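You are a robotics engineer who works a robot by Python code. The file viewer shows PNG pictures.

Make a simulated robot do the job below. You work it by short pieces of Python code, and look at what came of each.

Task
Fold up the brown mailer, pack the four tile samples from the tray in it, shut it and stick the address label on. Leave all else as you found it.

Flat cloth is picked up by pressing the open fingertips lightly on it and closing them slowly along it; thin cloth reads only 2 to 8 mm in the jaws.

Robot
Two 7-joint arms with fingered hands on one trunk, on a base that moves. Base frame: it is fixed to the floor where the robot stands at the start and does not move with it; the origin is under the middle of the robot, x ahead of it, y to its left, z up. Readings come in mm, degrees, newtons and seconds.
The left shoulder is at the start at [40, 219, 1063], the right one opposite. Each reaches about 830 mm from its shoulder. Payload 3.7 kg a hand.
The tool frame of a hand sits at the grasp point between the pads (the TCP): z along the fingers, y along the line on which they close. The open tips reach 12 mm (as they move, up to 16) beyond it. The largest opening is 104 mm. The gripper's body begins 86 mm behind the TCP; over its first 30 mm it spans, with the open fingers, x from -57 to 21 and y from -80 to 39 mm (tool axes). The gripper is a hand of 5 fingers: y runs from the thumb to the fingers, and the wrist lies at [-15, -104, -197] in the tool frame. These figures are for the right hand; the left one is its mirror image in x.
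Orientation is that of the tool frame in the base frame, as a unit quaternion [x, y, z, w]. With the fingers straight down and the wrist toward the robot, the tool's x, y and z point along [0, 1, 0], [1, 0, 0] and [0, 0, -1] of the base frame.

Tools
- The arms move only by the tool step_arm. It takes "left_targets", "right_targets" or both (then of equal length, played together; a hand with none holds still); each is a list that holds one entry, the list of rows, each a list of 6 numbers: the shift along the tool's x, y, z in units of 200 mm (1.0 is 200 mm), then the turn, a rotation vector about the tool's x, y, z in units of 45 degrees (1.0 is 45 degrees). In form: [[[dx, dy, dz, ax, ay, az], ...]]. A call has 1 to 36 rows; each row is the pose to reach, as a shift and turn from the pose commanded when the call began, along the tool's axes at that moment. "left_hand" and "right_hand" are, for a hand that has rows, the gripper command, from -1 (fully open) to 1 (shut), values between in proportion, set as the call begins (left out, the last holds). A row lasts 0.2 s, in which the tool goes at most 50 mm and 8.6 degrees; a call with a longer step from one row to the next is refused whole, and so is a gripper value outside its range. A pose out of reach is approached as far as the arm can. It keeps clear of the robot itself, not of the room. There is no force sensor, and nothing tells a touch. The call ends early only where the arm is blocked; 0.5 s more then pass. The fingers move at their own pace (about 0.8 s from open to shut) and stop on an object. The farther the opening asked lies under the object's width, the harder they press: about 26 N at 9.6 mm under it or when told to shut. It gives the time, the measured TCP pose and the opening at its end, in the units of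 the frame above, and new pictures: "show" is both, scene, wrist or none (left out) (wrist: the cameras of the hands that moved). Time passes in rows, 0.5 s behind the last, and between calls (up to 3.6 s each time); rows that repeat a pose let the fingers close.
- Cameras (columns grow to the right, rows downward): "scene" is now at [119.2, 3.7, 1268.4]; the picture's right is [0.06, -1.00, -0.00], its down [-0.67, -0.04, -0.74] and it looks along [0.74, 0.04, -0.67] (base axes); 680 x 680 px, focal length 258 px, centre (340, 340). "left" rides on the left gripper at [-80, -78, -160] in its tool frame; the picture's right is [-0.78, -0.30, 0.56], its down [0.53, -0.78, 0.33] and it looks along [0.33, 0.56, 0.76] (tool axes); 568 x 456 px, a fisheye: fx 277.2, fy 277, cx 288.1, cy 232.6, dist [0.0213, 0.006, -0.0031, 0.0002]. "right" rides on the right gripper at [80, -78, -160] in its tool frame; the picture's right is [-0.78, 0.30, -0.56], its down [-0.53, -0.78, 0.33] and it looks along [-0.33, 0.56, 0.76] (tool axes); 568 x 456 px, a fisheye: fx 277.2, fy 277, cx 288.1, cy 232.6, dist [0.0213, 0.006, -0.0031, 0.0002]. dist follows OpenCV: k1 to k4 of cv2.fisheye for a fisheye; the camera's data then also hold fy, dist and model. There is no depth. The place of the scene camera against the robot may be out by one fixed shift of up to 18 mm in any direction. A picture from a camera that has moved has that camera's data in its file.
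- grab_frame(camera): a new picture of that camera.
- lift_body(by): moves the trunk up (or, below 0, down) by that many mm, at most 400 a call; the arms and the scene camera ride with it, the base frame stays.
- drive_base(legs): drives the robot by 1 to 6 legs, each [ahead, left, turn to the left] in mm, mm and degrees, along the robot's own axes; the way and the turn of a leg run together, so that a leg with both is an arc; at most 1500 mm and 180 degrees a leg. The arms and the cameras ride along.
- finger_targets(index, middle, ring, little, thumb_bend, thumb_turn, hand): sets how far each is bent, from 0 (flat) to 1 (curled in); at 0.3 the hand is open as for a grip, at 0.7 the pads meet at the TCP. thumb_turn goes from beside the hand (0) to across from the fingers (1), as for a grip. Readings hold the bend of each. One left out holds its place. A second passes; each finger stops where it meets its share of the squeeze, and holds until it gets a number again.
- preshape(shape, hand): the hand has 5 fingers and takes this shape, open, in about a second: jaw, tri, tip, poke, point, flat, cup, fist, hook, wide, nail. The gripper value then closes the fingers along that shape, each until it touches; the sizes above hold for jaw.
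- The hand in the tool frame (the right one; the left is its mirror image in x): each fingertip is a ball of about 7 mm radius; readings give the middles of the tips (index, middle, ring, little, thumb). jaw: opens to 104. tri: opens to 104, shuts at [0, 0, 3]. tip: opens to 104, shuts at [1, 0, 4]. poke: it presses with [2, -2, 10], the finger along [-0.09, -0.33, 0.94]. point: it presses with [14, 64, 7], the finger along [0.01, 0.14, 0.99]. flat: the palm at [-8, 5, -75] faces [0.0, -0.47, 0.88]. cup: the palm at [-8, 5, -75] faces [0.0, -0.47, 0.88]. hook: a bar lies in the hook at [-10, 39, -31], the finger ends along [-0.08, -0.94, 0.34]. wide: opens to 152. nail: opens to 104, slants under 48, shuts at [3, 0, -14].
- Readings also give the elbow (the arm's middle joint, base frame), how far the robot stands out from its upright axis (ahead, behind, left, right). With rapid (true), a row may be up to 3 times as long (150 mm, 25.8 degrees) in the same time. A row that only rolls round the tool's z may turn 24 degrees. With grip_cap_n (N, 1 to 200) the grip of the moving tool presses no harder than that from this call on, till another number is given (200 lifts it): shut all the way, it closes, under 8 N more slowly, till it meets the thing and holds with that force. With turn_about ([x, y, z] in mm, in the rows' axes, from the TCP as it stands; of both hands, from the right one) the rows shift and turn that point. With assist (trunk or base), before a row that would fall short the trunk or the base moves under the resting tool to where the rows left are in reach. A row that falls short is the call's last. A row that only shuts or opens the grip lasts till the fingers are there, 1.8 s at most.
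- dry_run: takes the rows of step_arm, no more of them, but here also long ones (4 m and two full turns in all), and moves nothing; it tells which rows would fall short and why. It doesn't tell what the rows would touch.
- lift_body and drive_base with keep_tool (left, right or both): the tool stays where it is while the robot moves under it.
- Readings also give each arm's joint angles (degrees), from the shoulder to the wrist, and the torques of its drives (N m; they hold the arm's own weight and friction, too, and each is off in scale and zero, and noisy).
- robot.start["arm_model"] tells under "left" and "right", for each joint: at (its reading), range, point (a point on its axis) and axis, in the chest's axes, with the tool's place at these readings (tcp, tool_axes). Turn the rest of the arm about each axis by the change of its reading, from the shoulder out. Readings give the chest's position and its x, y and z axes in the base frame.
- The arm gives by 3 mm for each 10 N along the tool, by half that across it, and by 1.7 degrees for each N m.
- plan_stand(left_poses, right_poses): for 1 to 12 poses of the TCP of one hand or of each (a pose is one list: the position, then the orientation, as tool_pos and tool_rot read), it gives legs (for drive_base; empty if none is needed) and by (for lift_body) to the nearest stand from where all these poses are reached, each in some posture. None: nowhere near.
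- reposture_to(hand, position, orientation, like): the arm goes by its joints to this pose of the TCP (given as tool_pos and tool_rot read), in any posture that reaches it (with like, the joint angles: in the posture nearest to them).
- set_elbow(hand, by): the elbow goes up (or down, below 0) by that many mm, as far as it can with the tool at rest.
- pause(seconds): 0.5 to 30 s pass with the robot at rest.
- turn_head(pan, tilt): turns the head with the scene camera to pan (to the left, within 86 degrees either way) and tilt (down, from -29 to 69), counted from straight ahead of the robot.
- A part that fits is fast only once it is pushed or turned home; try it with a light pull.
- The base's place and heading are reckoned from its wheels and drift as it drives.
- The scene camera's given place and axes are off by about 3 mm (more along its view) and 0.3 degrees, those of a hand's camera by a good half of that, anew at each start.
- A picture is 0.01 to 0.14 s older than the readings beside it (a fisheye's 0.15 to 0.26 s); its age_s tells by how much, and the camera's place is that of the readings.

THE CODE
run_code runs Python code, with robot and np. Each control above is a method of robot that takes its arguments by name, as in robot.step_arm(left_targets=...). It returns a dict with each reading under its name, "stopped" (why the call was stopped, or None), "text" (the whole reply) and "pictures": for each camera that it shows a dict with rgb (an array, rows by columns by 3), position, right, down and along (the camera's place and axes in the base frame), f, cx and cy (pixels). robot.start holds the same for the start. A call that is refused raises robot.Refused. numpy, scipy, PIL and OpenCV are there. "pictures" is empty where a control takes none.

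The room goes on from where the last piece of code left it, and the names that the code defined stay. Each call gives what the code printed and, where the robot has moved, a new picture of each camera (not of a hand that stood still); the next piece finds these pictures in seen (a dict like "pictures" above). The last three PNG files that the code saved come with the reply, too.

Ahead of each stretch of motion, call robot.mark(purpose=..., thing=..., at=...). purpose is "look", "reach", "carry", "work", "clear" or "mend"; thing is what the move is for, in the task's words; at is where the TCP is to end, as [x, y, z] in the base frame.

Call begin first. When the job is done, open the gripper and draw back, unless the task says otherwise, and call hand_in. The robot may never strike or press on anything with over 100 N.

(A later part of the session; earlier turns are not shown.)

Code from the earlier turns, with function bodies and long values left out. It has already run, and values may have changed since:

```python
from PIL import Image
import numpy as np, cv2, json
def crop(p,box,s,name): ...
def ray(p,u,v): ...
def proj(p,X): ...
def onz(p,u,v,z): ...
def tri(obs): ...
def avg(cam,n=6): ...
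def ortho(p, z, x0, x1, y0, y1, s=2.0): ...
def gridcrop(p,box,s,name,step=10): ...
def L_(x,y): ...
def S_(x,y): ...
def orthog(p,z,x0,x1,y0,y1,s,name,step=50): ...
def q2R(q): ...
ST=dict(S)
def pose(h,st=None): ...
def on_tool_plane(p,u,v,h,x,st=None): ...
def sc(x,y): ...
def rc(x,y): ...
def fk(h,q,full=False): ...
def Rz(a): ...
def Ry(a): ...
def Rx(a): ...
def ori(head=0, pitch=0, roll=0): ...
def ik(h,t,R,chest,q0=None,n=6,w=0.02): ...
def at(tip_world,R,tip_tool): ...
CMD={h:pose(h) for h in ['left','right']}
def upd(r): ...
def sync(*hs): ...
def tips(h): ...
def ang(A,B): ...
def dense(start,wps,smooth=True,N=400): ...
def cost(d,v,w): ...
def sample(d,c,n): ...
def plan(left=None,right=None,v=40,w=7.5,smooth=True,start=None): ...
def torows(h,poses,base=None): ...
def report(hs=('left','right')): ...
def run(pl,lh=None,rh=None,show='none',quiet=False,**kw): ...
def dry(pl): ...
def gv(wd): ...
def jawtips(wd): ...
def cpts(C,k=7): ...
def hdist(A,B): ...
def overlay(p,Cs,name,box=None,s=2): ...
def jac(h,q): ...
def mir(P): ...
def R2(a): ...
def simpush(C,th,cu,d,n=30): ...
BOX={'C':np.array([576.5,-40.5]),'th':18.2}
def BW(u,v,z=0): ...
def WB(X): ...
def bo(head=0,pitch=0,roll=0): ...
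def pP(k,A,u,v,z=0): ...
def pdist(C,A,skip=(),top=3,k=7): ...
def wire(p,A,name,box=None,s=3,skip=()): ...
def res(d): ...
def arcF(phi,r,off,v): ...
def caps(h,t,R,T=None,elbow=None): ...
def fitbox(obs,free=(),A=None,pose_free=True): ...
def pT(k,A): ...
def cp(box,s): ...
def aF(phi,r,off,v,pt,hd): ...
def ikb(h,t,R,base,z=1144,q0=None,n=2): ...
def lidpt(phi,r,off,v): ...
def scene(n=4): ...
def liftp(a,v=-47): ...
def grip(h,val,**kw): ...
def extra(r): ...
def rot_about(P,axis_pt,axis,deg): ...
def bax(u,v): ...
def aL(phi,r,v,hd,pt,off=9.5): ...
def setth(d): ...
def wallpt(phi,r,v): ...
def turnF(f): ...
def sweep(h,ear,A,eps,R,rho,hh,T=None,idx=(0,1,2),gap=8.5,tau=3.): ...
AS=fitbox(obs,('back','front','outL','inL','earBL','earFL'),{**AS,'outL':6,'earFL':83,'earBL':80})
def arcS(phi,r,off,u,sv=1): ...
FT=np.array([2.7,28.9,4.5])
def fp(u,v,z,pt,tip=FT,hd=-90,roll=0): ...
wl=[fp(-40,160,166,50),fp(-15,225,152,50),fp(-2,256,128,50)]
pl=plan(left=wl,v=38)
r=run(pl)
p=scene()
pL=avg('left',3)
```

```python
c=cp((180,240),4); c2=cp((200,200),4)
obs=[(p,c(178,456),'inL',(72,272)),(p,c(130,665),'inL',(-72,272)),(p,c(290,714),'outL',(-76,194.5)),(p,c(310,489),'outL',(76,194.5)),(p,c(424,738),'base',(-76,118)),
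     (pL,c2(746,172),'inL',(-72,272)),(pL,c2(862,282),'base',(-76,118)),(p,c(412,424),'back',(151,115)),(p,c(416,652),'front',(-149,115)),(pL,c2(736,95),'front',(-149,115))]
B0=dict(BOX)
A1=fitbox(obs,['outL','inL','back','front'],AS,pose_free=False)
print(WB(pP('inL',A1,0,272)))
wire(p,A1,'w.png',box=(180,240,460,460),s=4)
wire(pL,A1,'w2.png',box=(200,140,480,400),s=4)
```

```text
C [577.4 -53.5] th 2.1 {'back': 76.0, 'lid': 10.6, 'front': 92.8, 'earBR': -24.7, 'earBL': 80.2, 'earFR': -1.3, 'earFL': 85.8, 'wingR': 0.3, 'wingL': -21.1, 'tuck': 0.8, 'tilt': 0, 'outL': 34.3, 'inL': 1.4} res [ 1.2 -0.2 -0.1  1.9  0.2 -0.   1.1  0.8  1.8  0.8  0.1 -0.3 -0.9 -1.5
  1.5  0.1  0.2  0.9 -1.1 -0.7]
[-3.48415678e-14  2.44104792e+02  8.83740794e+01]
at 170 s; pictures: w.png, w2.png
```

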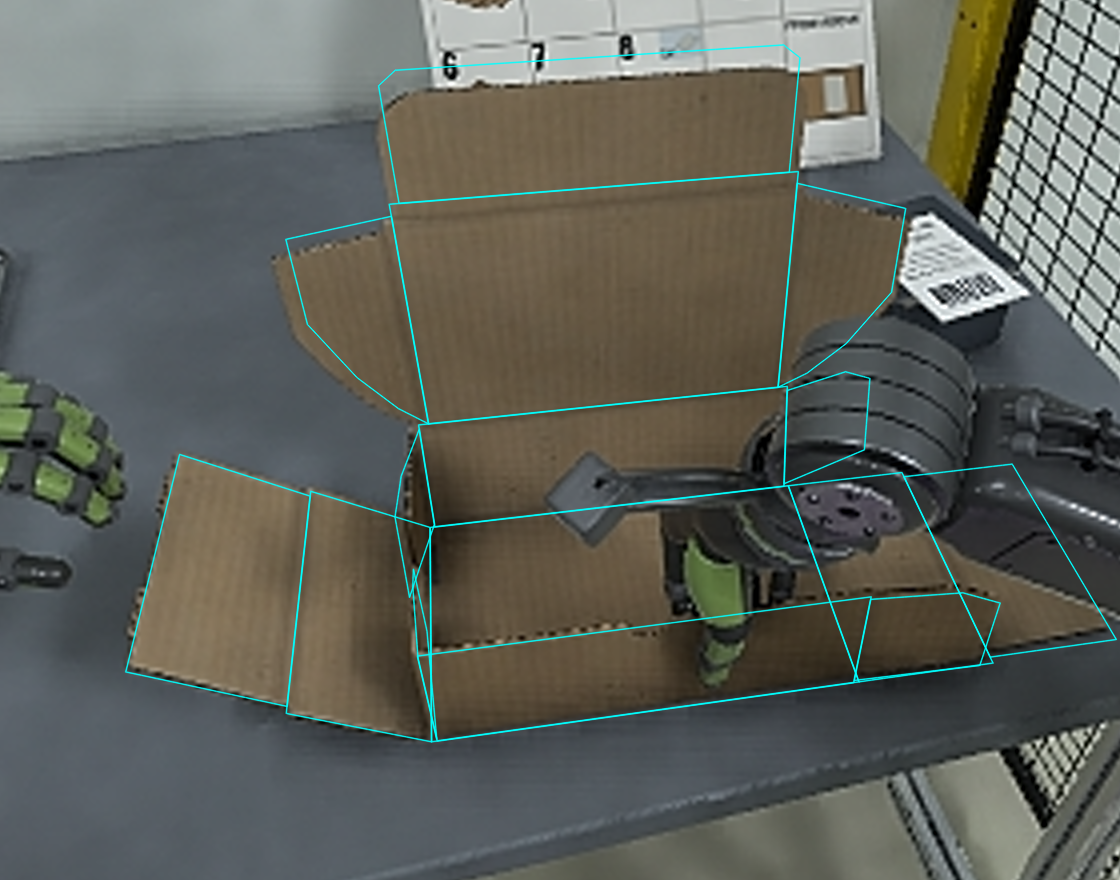

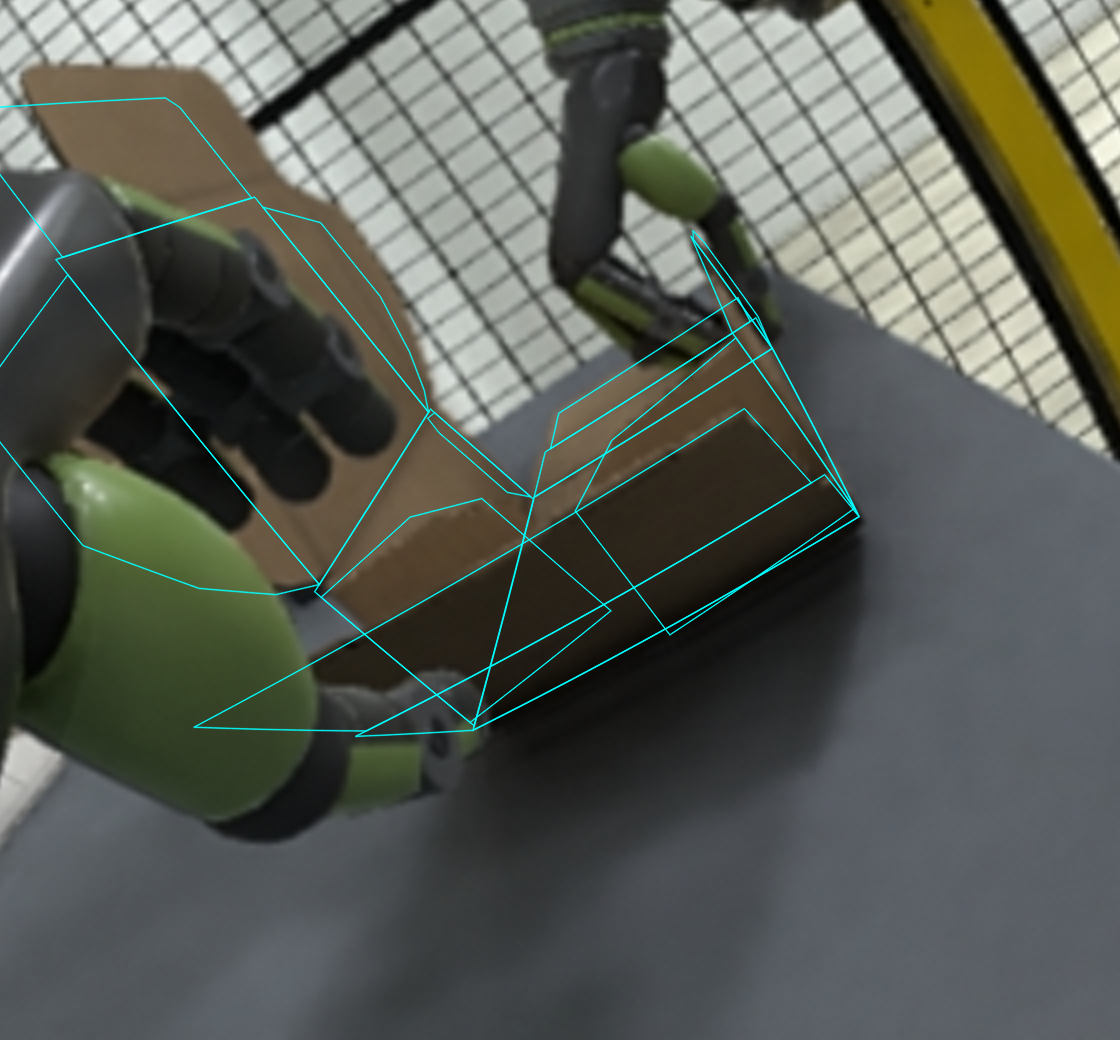

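```python
AS.update(outL=34.3,inL=1.4,back=76,lid=6)
U0=-4
def over(psi,L=None,o=10,sv=1):
    L=52-14*psi/180 if L is None else L; s,c_=np.sin(np.radians(psi)),np.cos(np.radians(psi))
    return sv*(115.5-L*s+o*c_),77+L*c_+o*s
wl=[fp(U0,262,90,52),fp(U0,250,66,52),fp(U0,232,72,52),fp(U0,212,94,52),fp(U0,175,117,52),fp(U0,150,125,50),fp(U0,*over(0),46),fp(U0,*over(30),32),fp(U0,*over(60),17)]
wl2=[fp(U0,*over(75),9),fp(U0,*over(90),3),fp(U0,*over(105),0),fp(U0,*over(120),0)]
GH3=(CMD['right'][0]+bax(-2.5,0),CMD['right'][1])
CR=caps('right',*pose('right'),elbow=ST['right_elbow'])
q=np.array(ST['left_joint angles'])
for t,R in wl+wl2:
    q,e,mg,el,wr=ikb('left',t,R,ST['robot x, y, heading'],q0=q,n=1)
    C=caps('left',t,R)
    print(WB(t).round(),WB(t+R@np.array([0,-30,3.])).round(),q.round(),round(e,1),hdist(C,CR),pdist(C,AS,skip=('outL','inL'),top=2))
pl=plan(left=wl+wl2,v=25); d=dry(pl)
```

```text
[ -7. 283.  70.] [ -7. 299.  45.] [ 13.  45.   8.  77. 130. -93. -81.] 0.0 (253.8, 'p0', 'cam') [(126.6, 'earBL', 'f1'), (133.2, 'wingL', 'f3')]
[ -7. 271.  46.] [ -7. 287.  21.] [ 13.  43.   6.  76. 129. -92. -84.] 0.0 (252.8, 'p0', 'cam') [(113.4, 'earBL', 'f1'), (120.4, 'earFL', 'f1')]
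[ -7. 253.  52.] [ -7. 269.  27.] [ 13.  41.   6.  79. 127. -90. -81.] 0.0 (235.6, 'p0', 'cam') [(95.8, 'earBL', 'f1'), (103.1, 'earFL', 'f0')]
[ -7. 233.  74.] [ -7. 249.  49.] [ 14.  40.   7.  84. 126. -87. -76.] 0.0 (210.5, 'p0', 'cam') [(78.7, 'earBL', 'f1'), (88.1, 'earFL', 'f0')]
[ -7. 196.  97.] [ -7. 212.  72.] [ 16.  38.   5.  90. 123. -83. -70.] 0.0 (172.7, 'p0', 'cam') [(57.0, 'earBL', 'f1'), (67.0, 'earFL', 'f0')]
[ -7. 172. 106.] [ -7. 189.  81.] [ 18.  37.   2.  94. 120. -80. -67.] 0.0 (150.0, 'p0', 'cam') [(49.5, 'earBL', 'f1'), (58.2, 'earFL', 'f0')]
[ -7. 149. 111.] [ -7. 167.  88.] [ 21.  38.  -2.  97. 116. -76. -62.] 0.0 (129.4, 'p0', 'cam') [(40.6, 'earBL', 'th'), (45.3, 'earFL', 'th')]
[ -7. 126. 114.] [ -7. 150.  95.] [ 32.  46. -18. 102. 109. -70. -51.] 0.0 (107.5, 'f0', 'palm') [(31.9, 'earBL', 'th'), (35.8, 'earFL', 'th')]
[ -7. 108. 105.] [ -7. 136.  94.] [ 52.  52. -43. 104. 104. -66. -40.] 0.0 (85.6, 'f0', 'palm') [(25.7, 'earBL', 'th'), (26.8, 'earFL', 'th')]
[ -7. 103.  99.] [ -7. 132.  91.] [ 63.  52. -56. 104. 102. -66. -35.] 0.0 (73.3, 'p0', 'palm') [(22.9, 'earFL', 'th'), (23.5, 'earBL', 'th')]
[ -7. 100.  90.] [ -7. 129.  85.] [ 70.  50. -64. 103.  99. -67. -31.] 0.0 (62.9, 'p0', 'palm') [(17.5, 'earFL', 'th'), (20.8, 'earBL', 'th')]
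[-7. 99. 80.] [ -7. 129.  77.] [ 72.  49. -68. 103.  98. -68. -30.] 0.0 (58.8, 'p0', 'palm') [(10.7, 'earFL', 'th'), (18.4, 'earBL', 'th')]
[ -7. 102.  69.] [ -7. 132.  66.] [ 70.  49. -67. 103.  97. -67. -31.] 0.0 (61.0, 'p0', 'palm') [(5.3, 'earFL', 'th'), (16.1, 'earBL', 'th')]
17 rows; every row is in reach
left fingertips at the last pose, as now bent (base frame): [[561.0, 20.0, 919.0], [578.0, 20.0, 919.0], [595.0, 21.0, 923.0], [610.0, 19.0, 935.0], [565.0, 79.0, 920.0]]
at 170 s; pictures: scene
```

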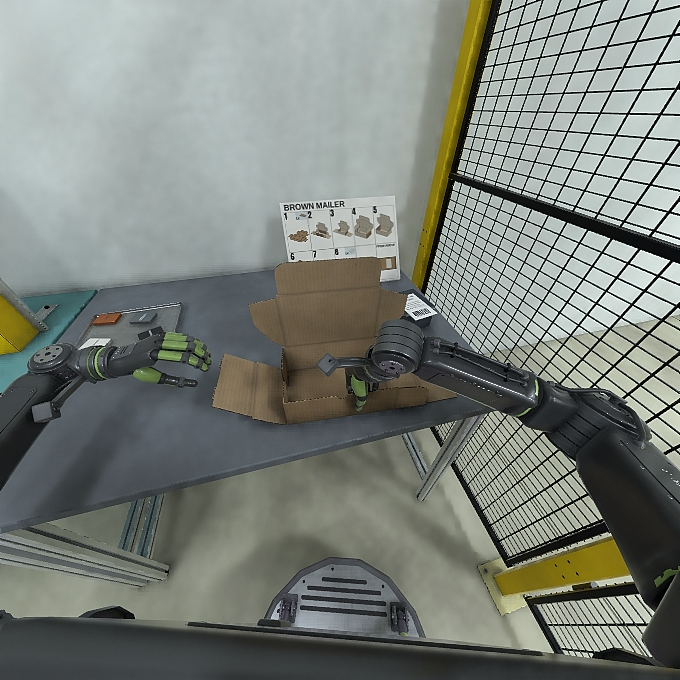

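```python
pl=plan(left=wl,right=[GH3],v=25)
robot.mark(purpose='work',thing='left side wall of the mailer',at=[float(x) for x in pl['left'][-1][0]])
r=run(pl)
p=scene(); gridcrop(p,(220,270,420,450),5,'s.png')
pL=avg('left',3); gridcrop(pL,(180,160,480,440),4,'l.png')
pR=avg('right',3); Image.fromarray(pR['rgb']).resize((1136,912),Image.BICUBIC).save('r.png')
```

```text
left tcp [566.6  55.9 962.1] err [-0.2  1.3  2.6] 0.3 deg w 43.4 q [50, 52, -40, 105, 103, -68, -39] elb [ 379.  410. 1024.]
   tips tool [[-6.3, 28.1, 3.9], [10.2, 29.7, 3.3], [28.0, 28.8, -0.4], [43.1, 31.5, -12.6], [-0.5, -30.6, 3.0]] tq [8.6, 4.81, 6.32, 1.04, 0.78, 0.41, -0.13]
right tcp [507.7 -89.3 885. ] err [2.6 0.4 6.7] 0.5 deg w 0.0 q [64, 25, -69, 112, 52, -90, 59] elb [ 340. -392. 1020.]
   tips tool [[10.8, 4.0, 4.0], [-11.2, 3.4, 3.6], [-26.9, -0.1, -1.1], [-43.9, 0.7, -11.8], [1.9, -9.9, 1.5]] tq [8.18, -0.88, 2.55, 2.5, 0.25, 0.54, 0.08]
at 174 s; pictures: scene, left, s.png, l.png, r.png
```

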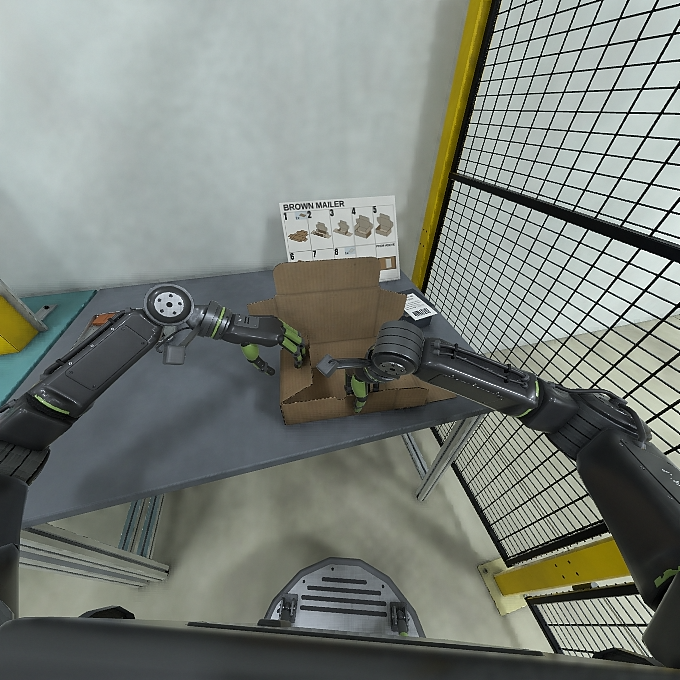

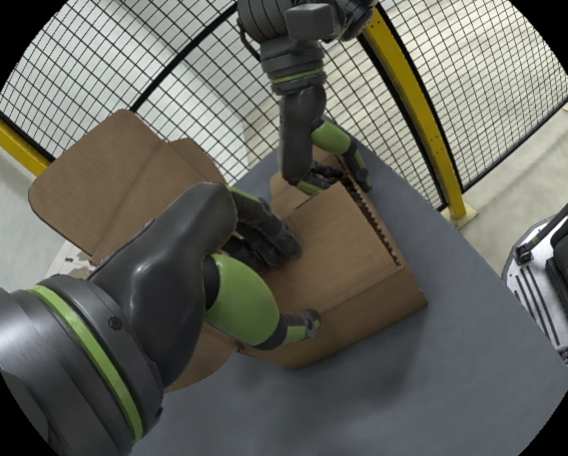

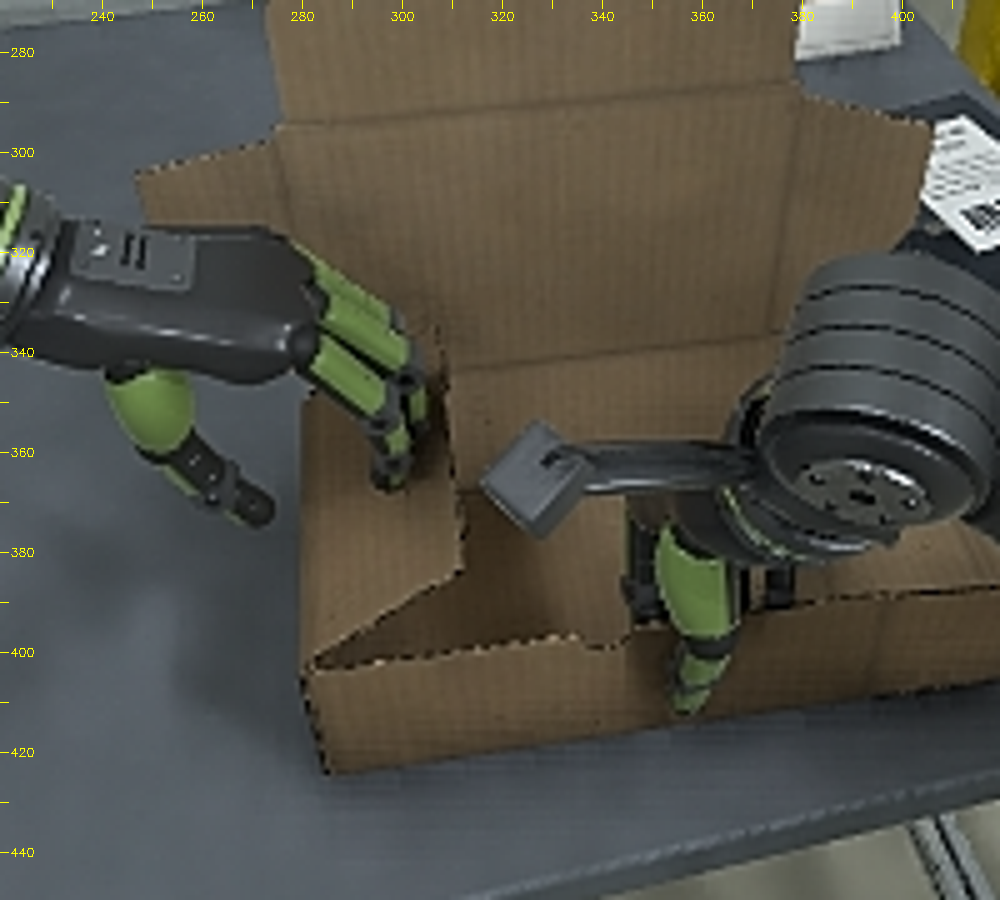

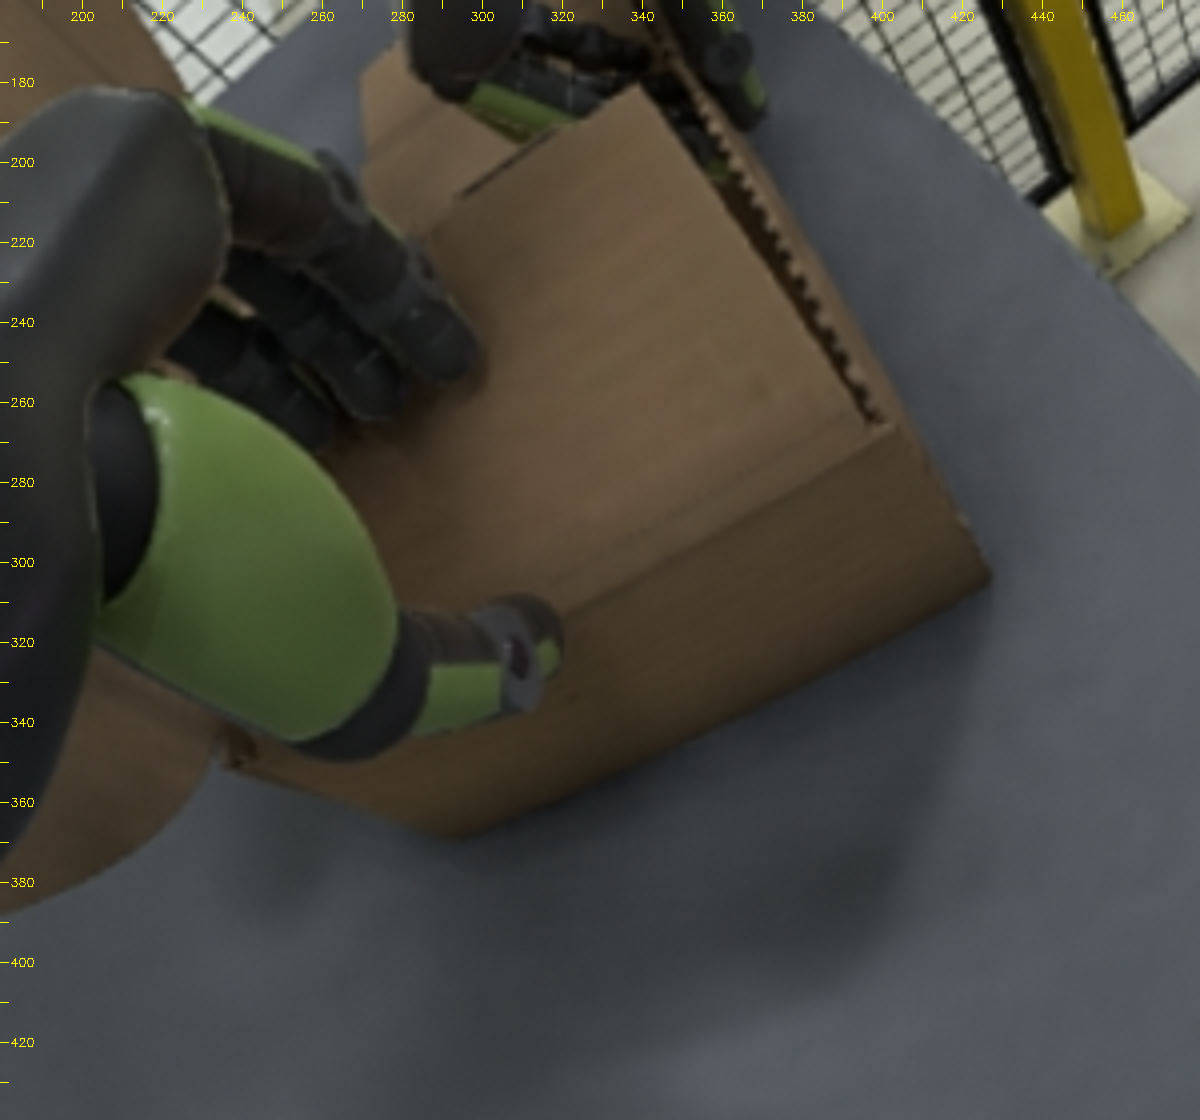

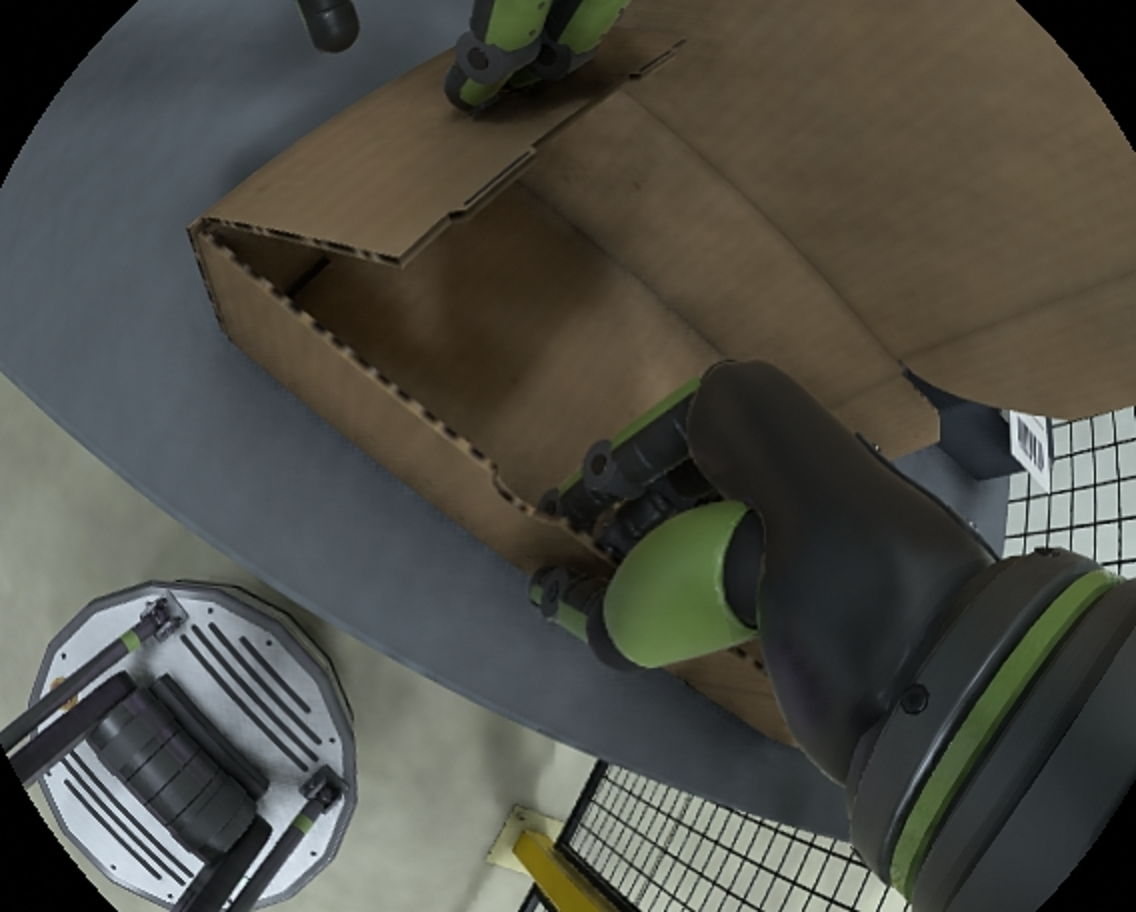

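```python
c=cp((220,270),5); c2=cp((180,160),4); c3=cp((0,0),2)
P1=tri([(p,*c(462,571)),(pL,*c2(640,84)),(pR,*c3(400,264))]); print('inner front corner',WB(P1[0]).round(1),P1[1])
P2=tri([(p,*c(306,672)),(pL,*c2(895,424)),(pR,*c3(193,230))]); print('outer top front corner',WB(P2[0]).round(1),P2[1])
P3=tri([(p,*c(328,774)),(pL,*c2(992,577)),(pR,*c3(228,338))]); print('bottom front corner',WB(P3[0]).round(1),P3[1])
print(WB(tips('left')).round(1)); print(WB(tips('right')).round(1))
gridcrop(pR,(80,0,360,280),4,'r.png')
gridcrop(pL,(330,160,440,320),8,'l.png')
```

```text
inner front corner [-70.   55.4 118.4] [1.140817872525955, 0.7157411228063378, 0.8750532465885338]
outer top front corner [-76.8 119.8  75.7] [1.9677552686958963, 1.2344931380413082, 1.077888243918544]
bottom front corner [-76.9 120.6   3.2] [1.4405267485865607, 0.2778143895432918, 1.630921628690188]
[[-13.   81.7 112.4]
 [  3.5  80.4 113.4]
 [ 21.3  82.4 116.7]
 [ 36.4  83.5 129.1]
 [ -7.5 138.1  95.9]]
[[-69.4 -21.8  26.9]
 [-67.2 -43.6  25.5]
 [-67.6 -59.9  29.5]
 [-62.3 -77.2  38.2]
 [-81.1 -32.6  31.6]]
at 174 s; pictures: r.png, l.png
```

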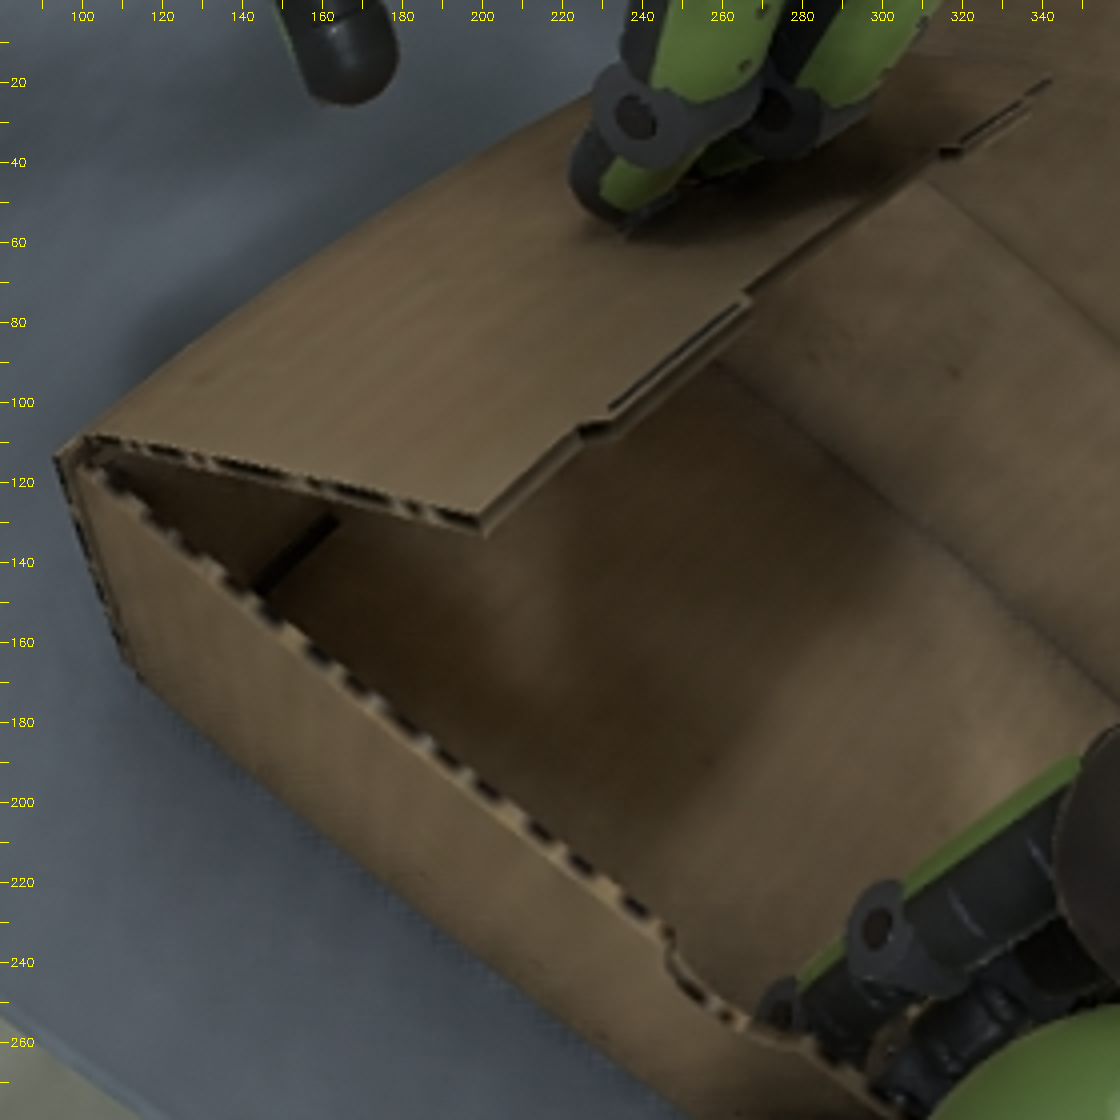

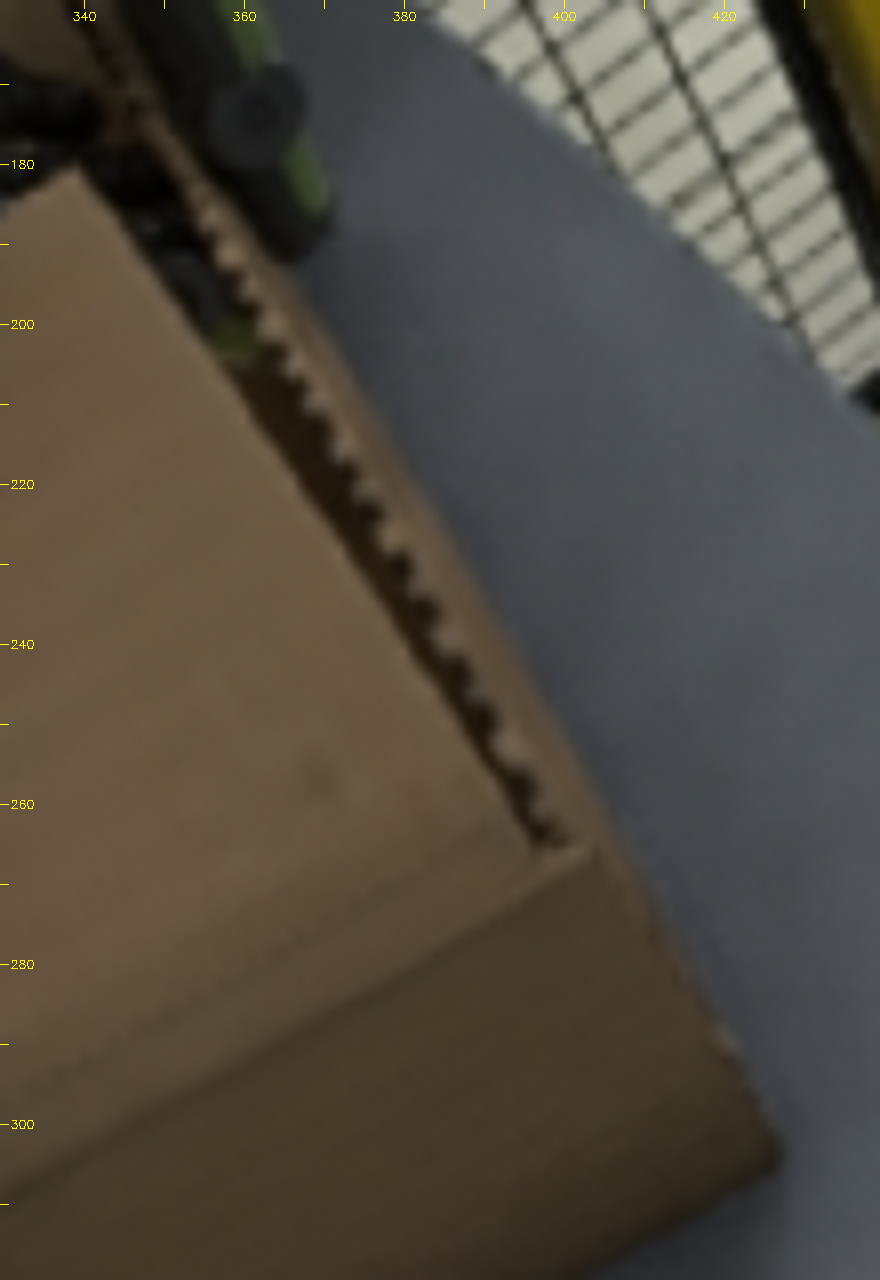

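```python
BOX['C']=BOX['C']+bax(0,1.5)[:2]
wl2=[fp(U0,*over(75),9),fp(U0,*over(90),3),fp(U0,*over(105),0),fp(U0,*over(120),0)]
pl=plan(left=wl2,v=12)
robot.mark(purpose='work',thing='left inner side wall of the mailer',at=[float(x) for x in pl['left'][-1][0]])
r=run(pl); report(['right'])
p=scene(); gridcrop(p,(220,270,420,450),5,'s.png')
pL=avg('left',3); gridcrop(pL,(180,160,480,440),4,'l.png')
pR=avg('right',3); gridcrop(pR,(80,0,360,280),4,'r.png')
print(WB(tips('left')).round(1))
```

```text
left tcp [566.2  48.7 923.7] err [-0.8 -1.4  0.6] 0.4 deg w 43.9 q [58, 46, -50, 104, 90, -77, -30] elb [ 408.  378. 1031.]
   tips tool [[-5.9, 30.2, 4.1], [10.8, 28.7, 4.2], [28.0, 28.8, -0.4], [43.1, 31.5, -12.6], [-0.5, -30.6, 3.0]] tq [9.16, 4.51, 5.98, 0.36, 0.25, -0.06, -0.14]
right tcp [507.2 -88.9 883.9] err [2.1 0.8 5.6] 0.5 deg w 0.0 q [64, 25, -69, 112, 52, -90, 59] elb [ 340. -392. 1020.]
   tips tool [[9.2, 4.1, 5.4], [-11.2, 3.4, 3.6], [-26.9, -0.1, -1.1], [-43.9, 0.7, -11.8], [1.7, -9.1, 1.3]] tq [7.78, 0.2, 2.84, 2.36, 0.26, 0.4, -0.05]
[[-13.6  70.9  65.3]
 [  3.1  72.3  65.1]
 [ 20.4  72.1  69.6]
 [ 35.5  69.3  81.8]
 [ -7.9 131.6  66.5]]
at 175 s; pictures: scene, left, s.png, l.png, r.png
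```

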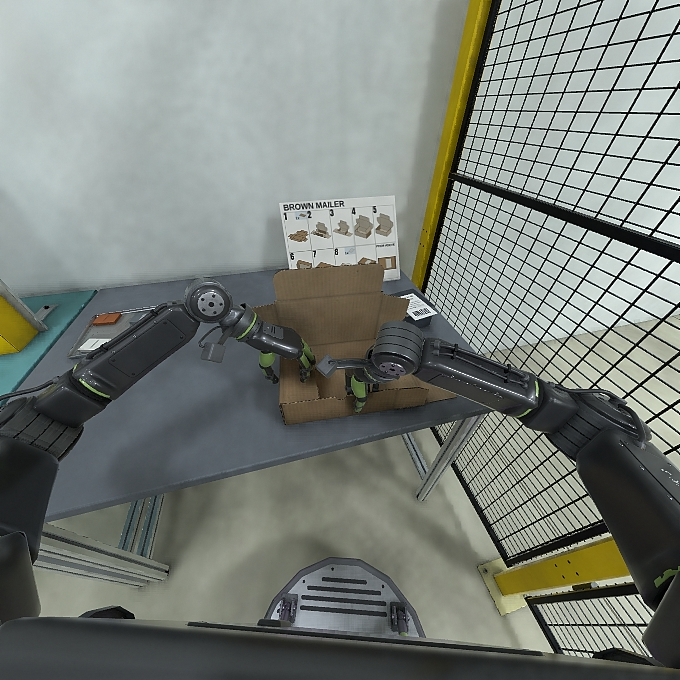

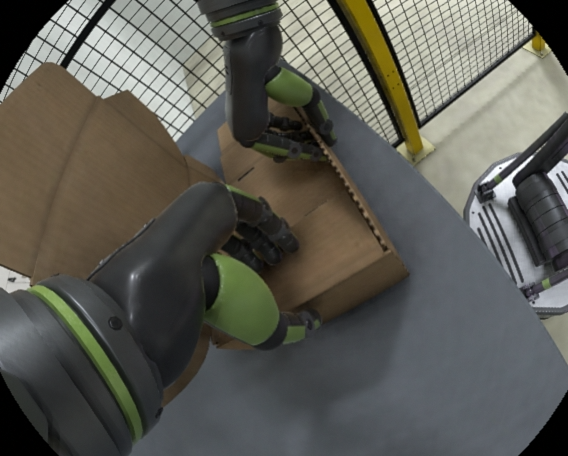

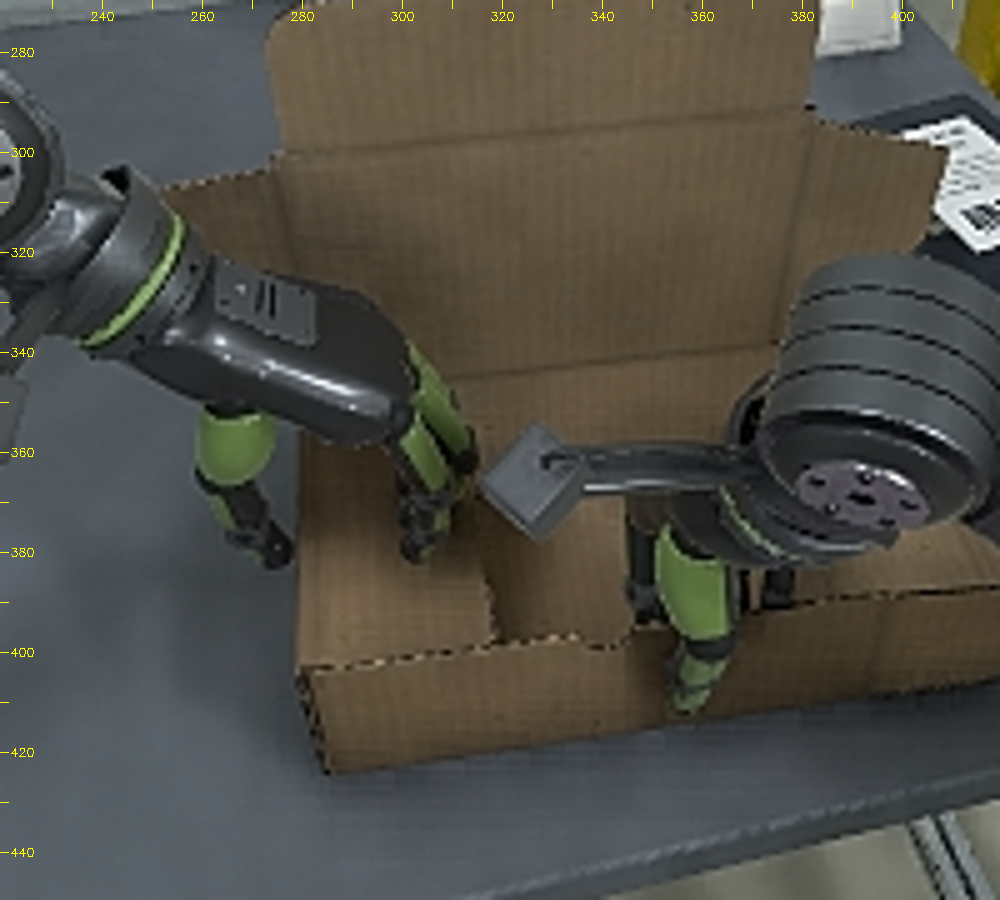

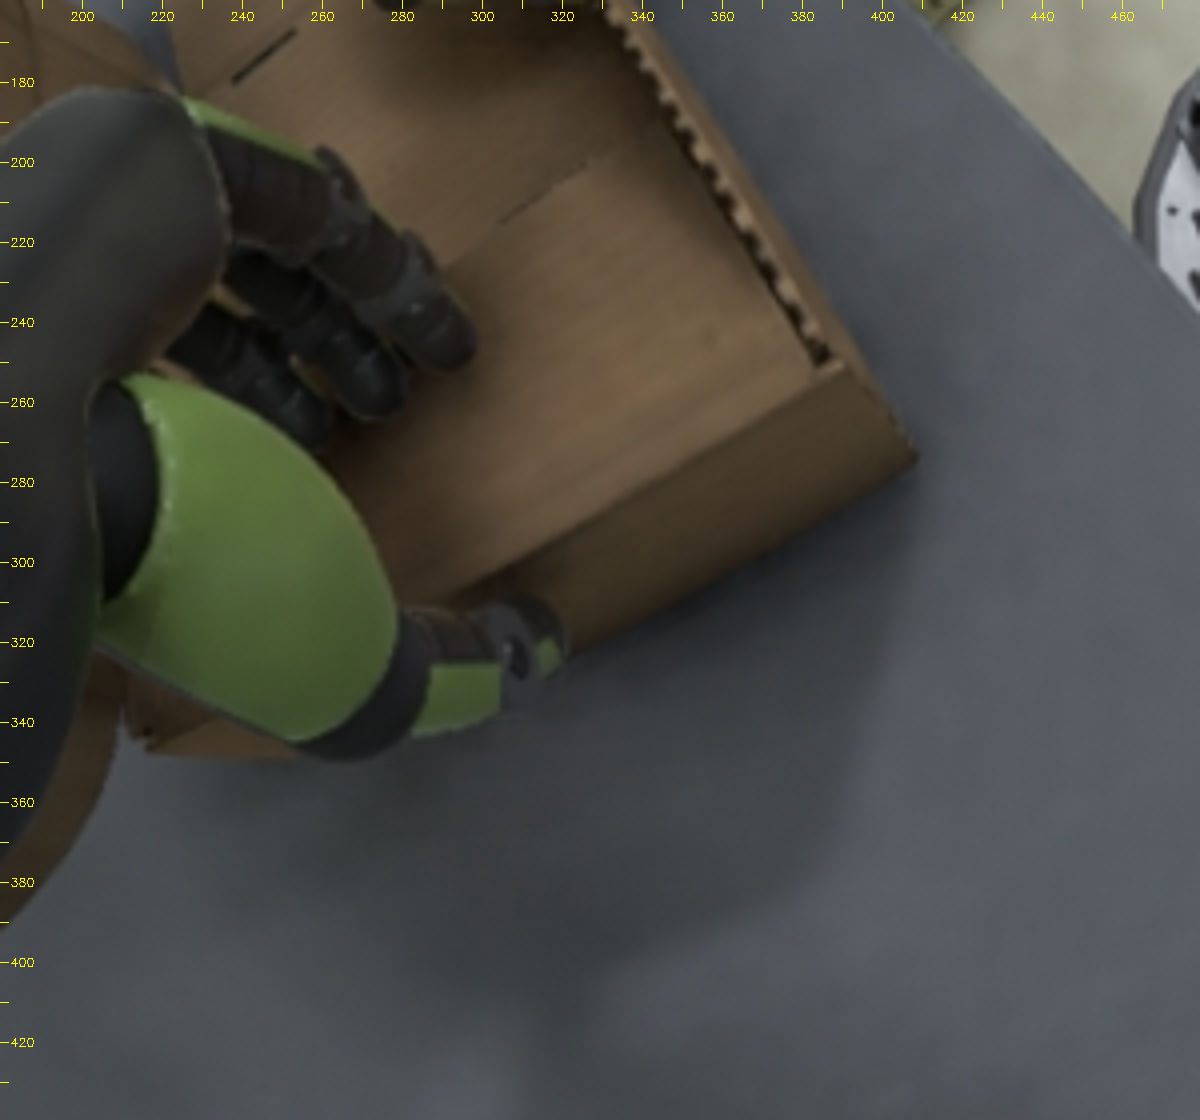

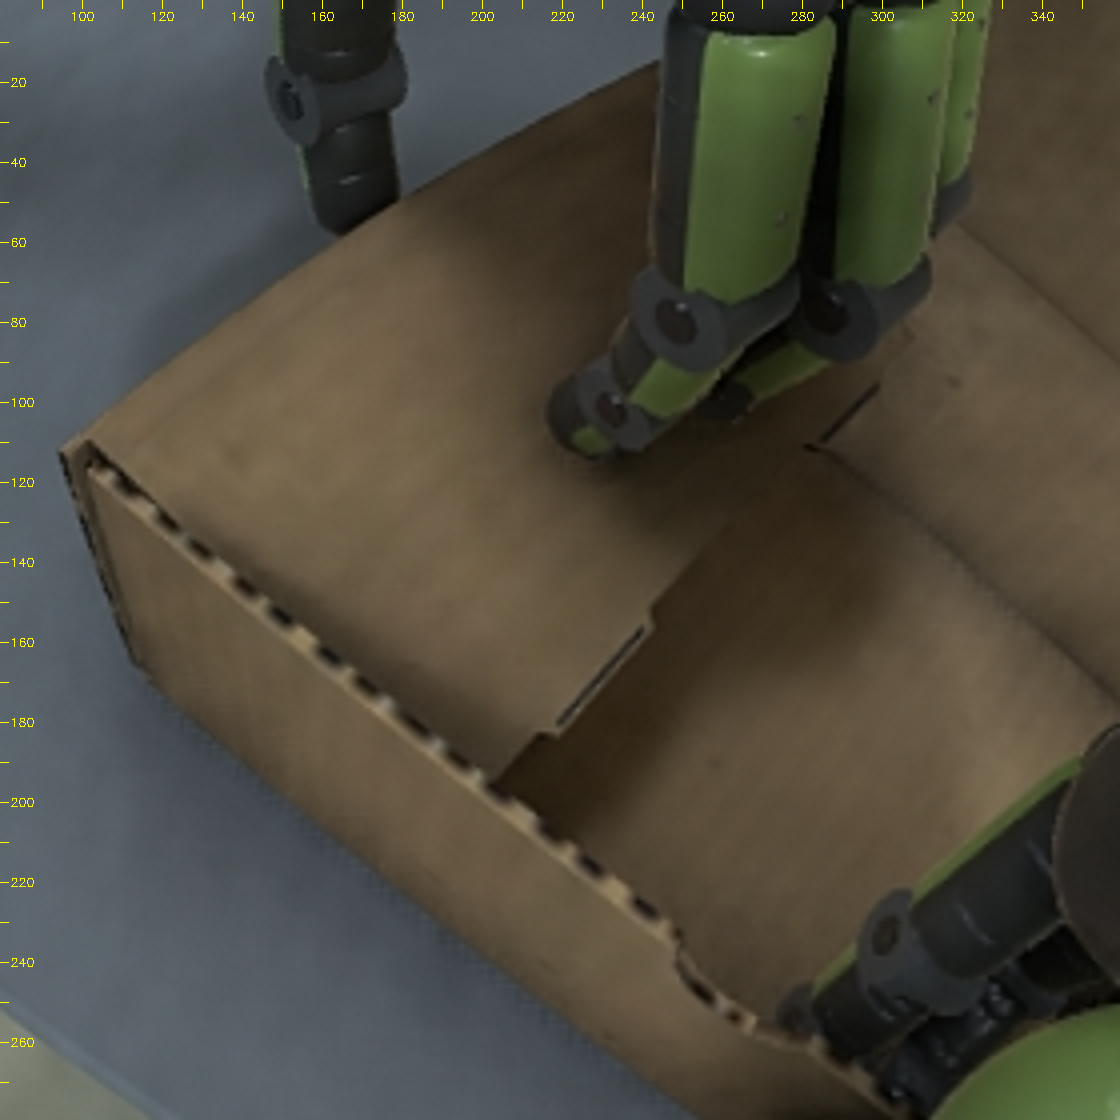

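```python
RL=bo(-90,0,0); UT=U0-2.7
robot.mark(purpose='work',thing='left inner side wall of the mailer',at=[float(x) for x in BW(UT,116,42)])
r=run(plan(left=[(BW(UT,107.5,56),RL)],v=8),lh=gv(34),grip_cap_n=22); print(WB(tips('left')).round(1)[[0,1,4]])
r=run(plan(left=[(BW(UT,114,46),RL)],v=8),lh=gv(22)); print(WB(tips('left')).round(1)[[0,1,4]])
p=scene(); gridcrop(p,(220,270,420,450),5,'s.png')
pR=avg('right',3); gridcrop(pR,(80,0,360,280),4,'r.png')
print(r['text'][:300])
```

```text
left tcp [564.6  53.7 913.2] err [-2.2 -1.5  2.9] 0.3 deg w 33.3 q [56, 47, -50, 104, 90, -76, -31] elb [ 404.  383. 1028.]
   tips tool [[-6.1, 23.4, 4.2], [10.9, 24.9, 4.5], [26.8, 20.4, -0.7], [43.0, 22.1, -11.6], [0.0, -21.0, 3.6]] tq [8.95, 3.8, 5.24, -0.16, 0.01, -0.23, -0.14]
[[-15.1  82.7  54.7]
 [  1.8  81.1  54.4]
 [ -8.8 127.1  55.3]]
left tcp [565.7  60.8 903.1] err [-0.8 -0.9  2.8] 0.3 deg w 27.2 q [55, 48, -50, 104, 90, -75, -33] elb [ 399.  388. 1025.]
   tips tool [[-6.5, 19.4, 3.8], [11.7, 21.9, 4.0], [27.8, 19.9, -0.3], [42.3, 19.7, -12.2], [-0.6, -15.8, 1.9]] tq [8.77, 5.32, 5.62, -0.59, -0.16, -0.44, -0.23]
[[-14.2  93.8  45. ]
 [  4.   91.2  44.8]
 [ -8.1 128.9  46.9]]
time_s: 176.8
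left_tool_pos: [565.7, 60.8, 903.1]
left_tool_rot: [1.0, 0.016, -0.002, 0.0]
left_gripper_width: 27.2
left_shape: jaw
left_bend: [0.6, 0.59, 0.61, 0.62, 0.61, 1.0]
left_fingertips: [[-6.5, 19.4, 3.8], [11.7, 21.9, 4.0], [27.8, 19.9, -0.3], [42.3, 19.7, -12.2], [-0.6, -15.8, 1.9]]
left_
at 178 s; pictures: scene, left, s.png, r.png
```

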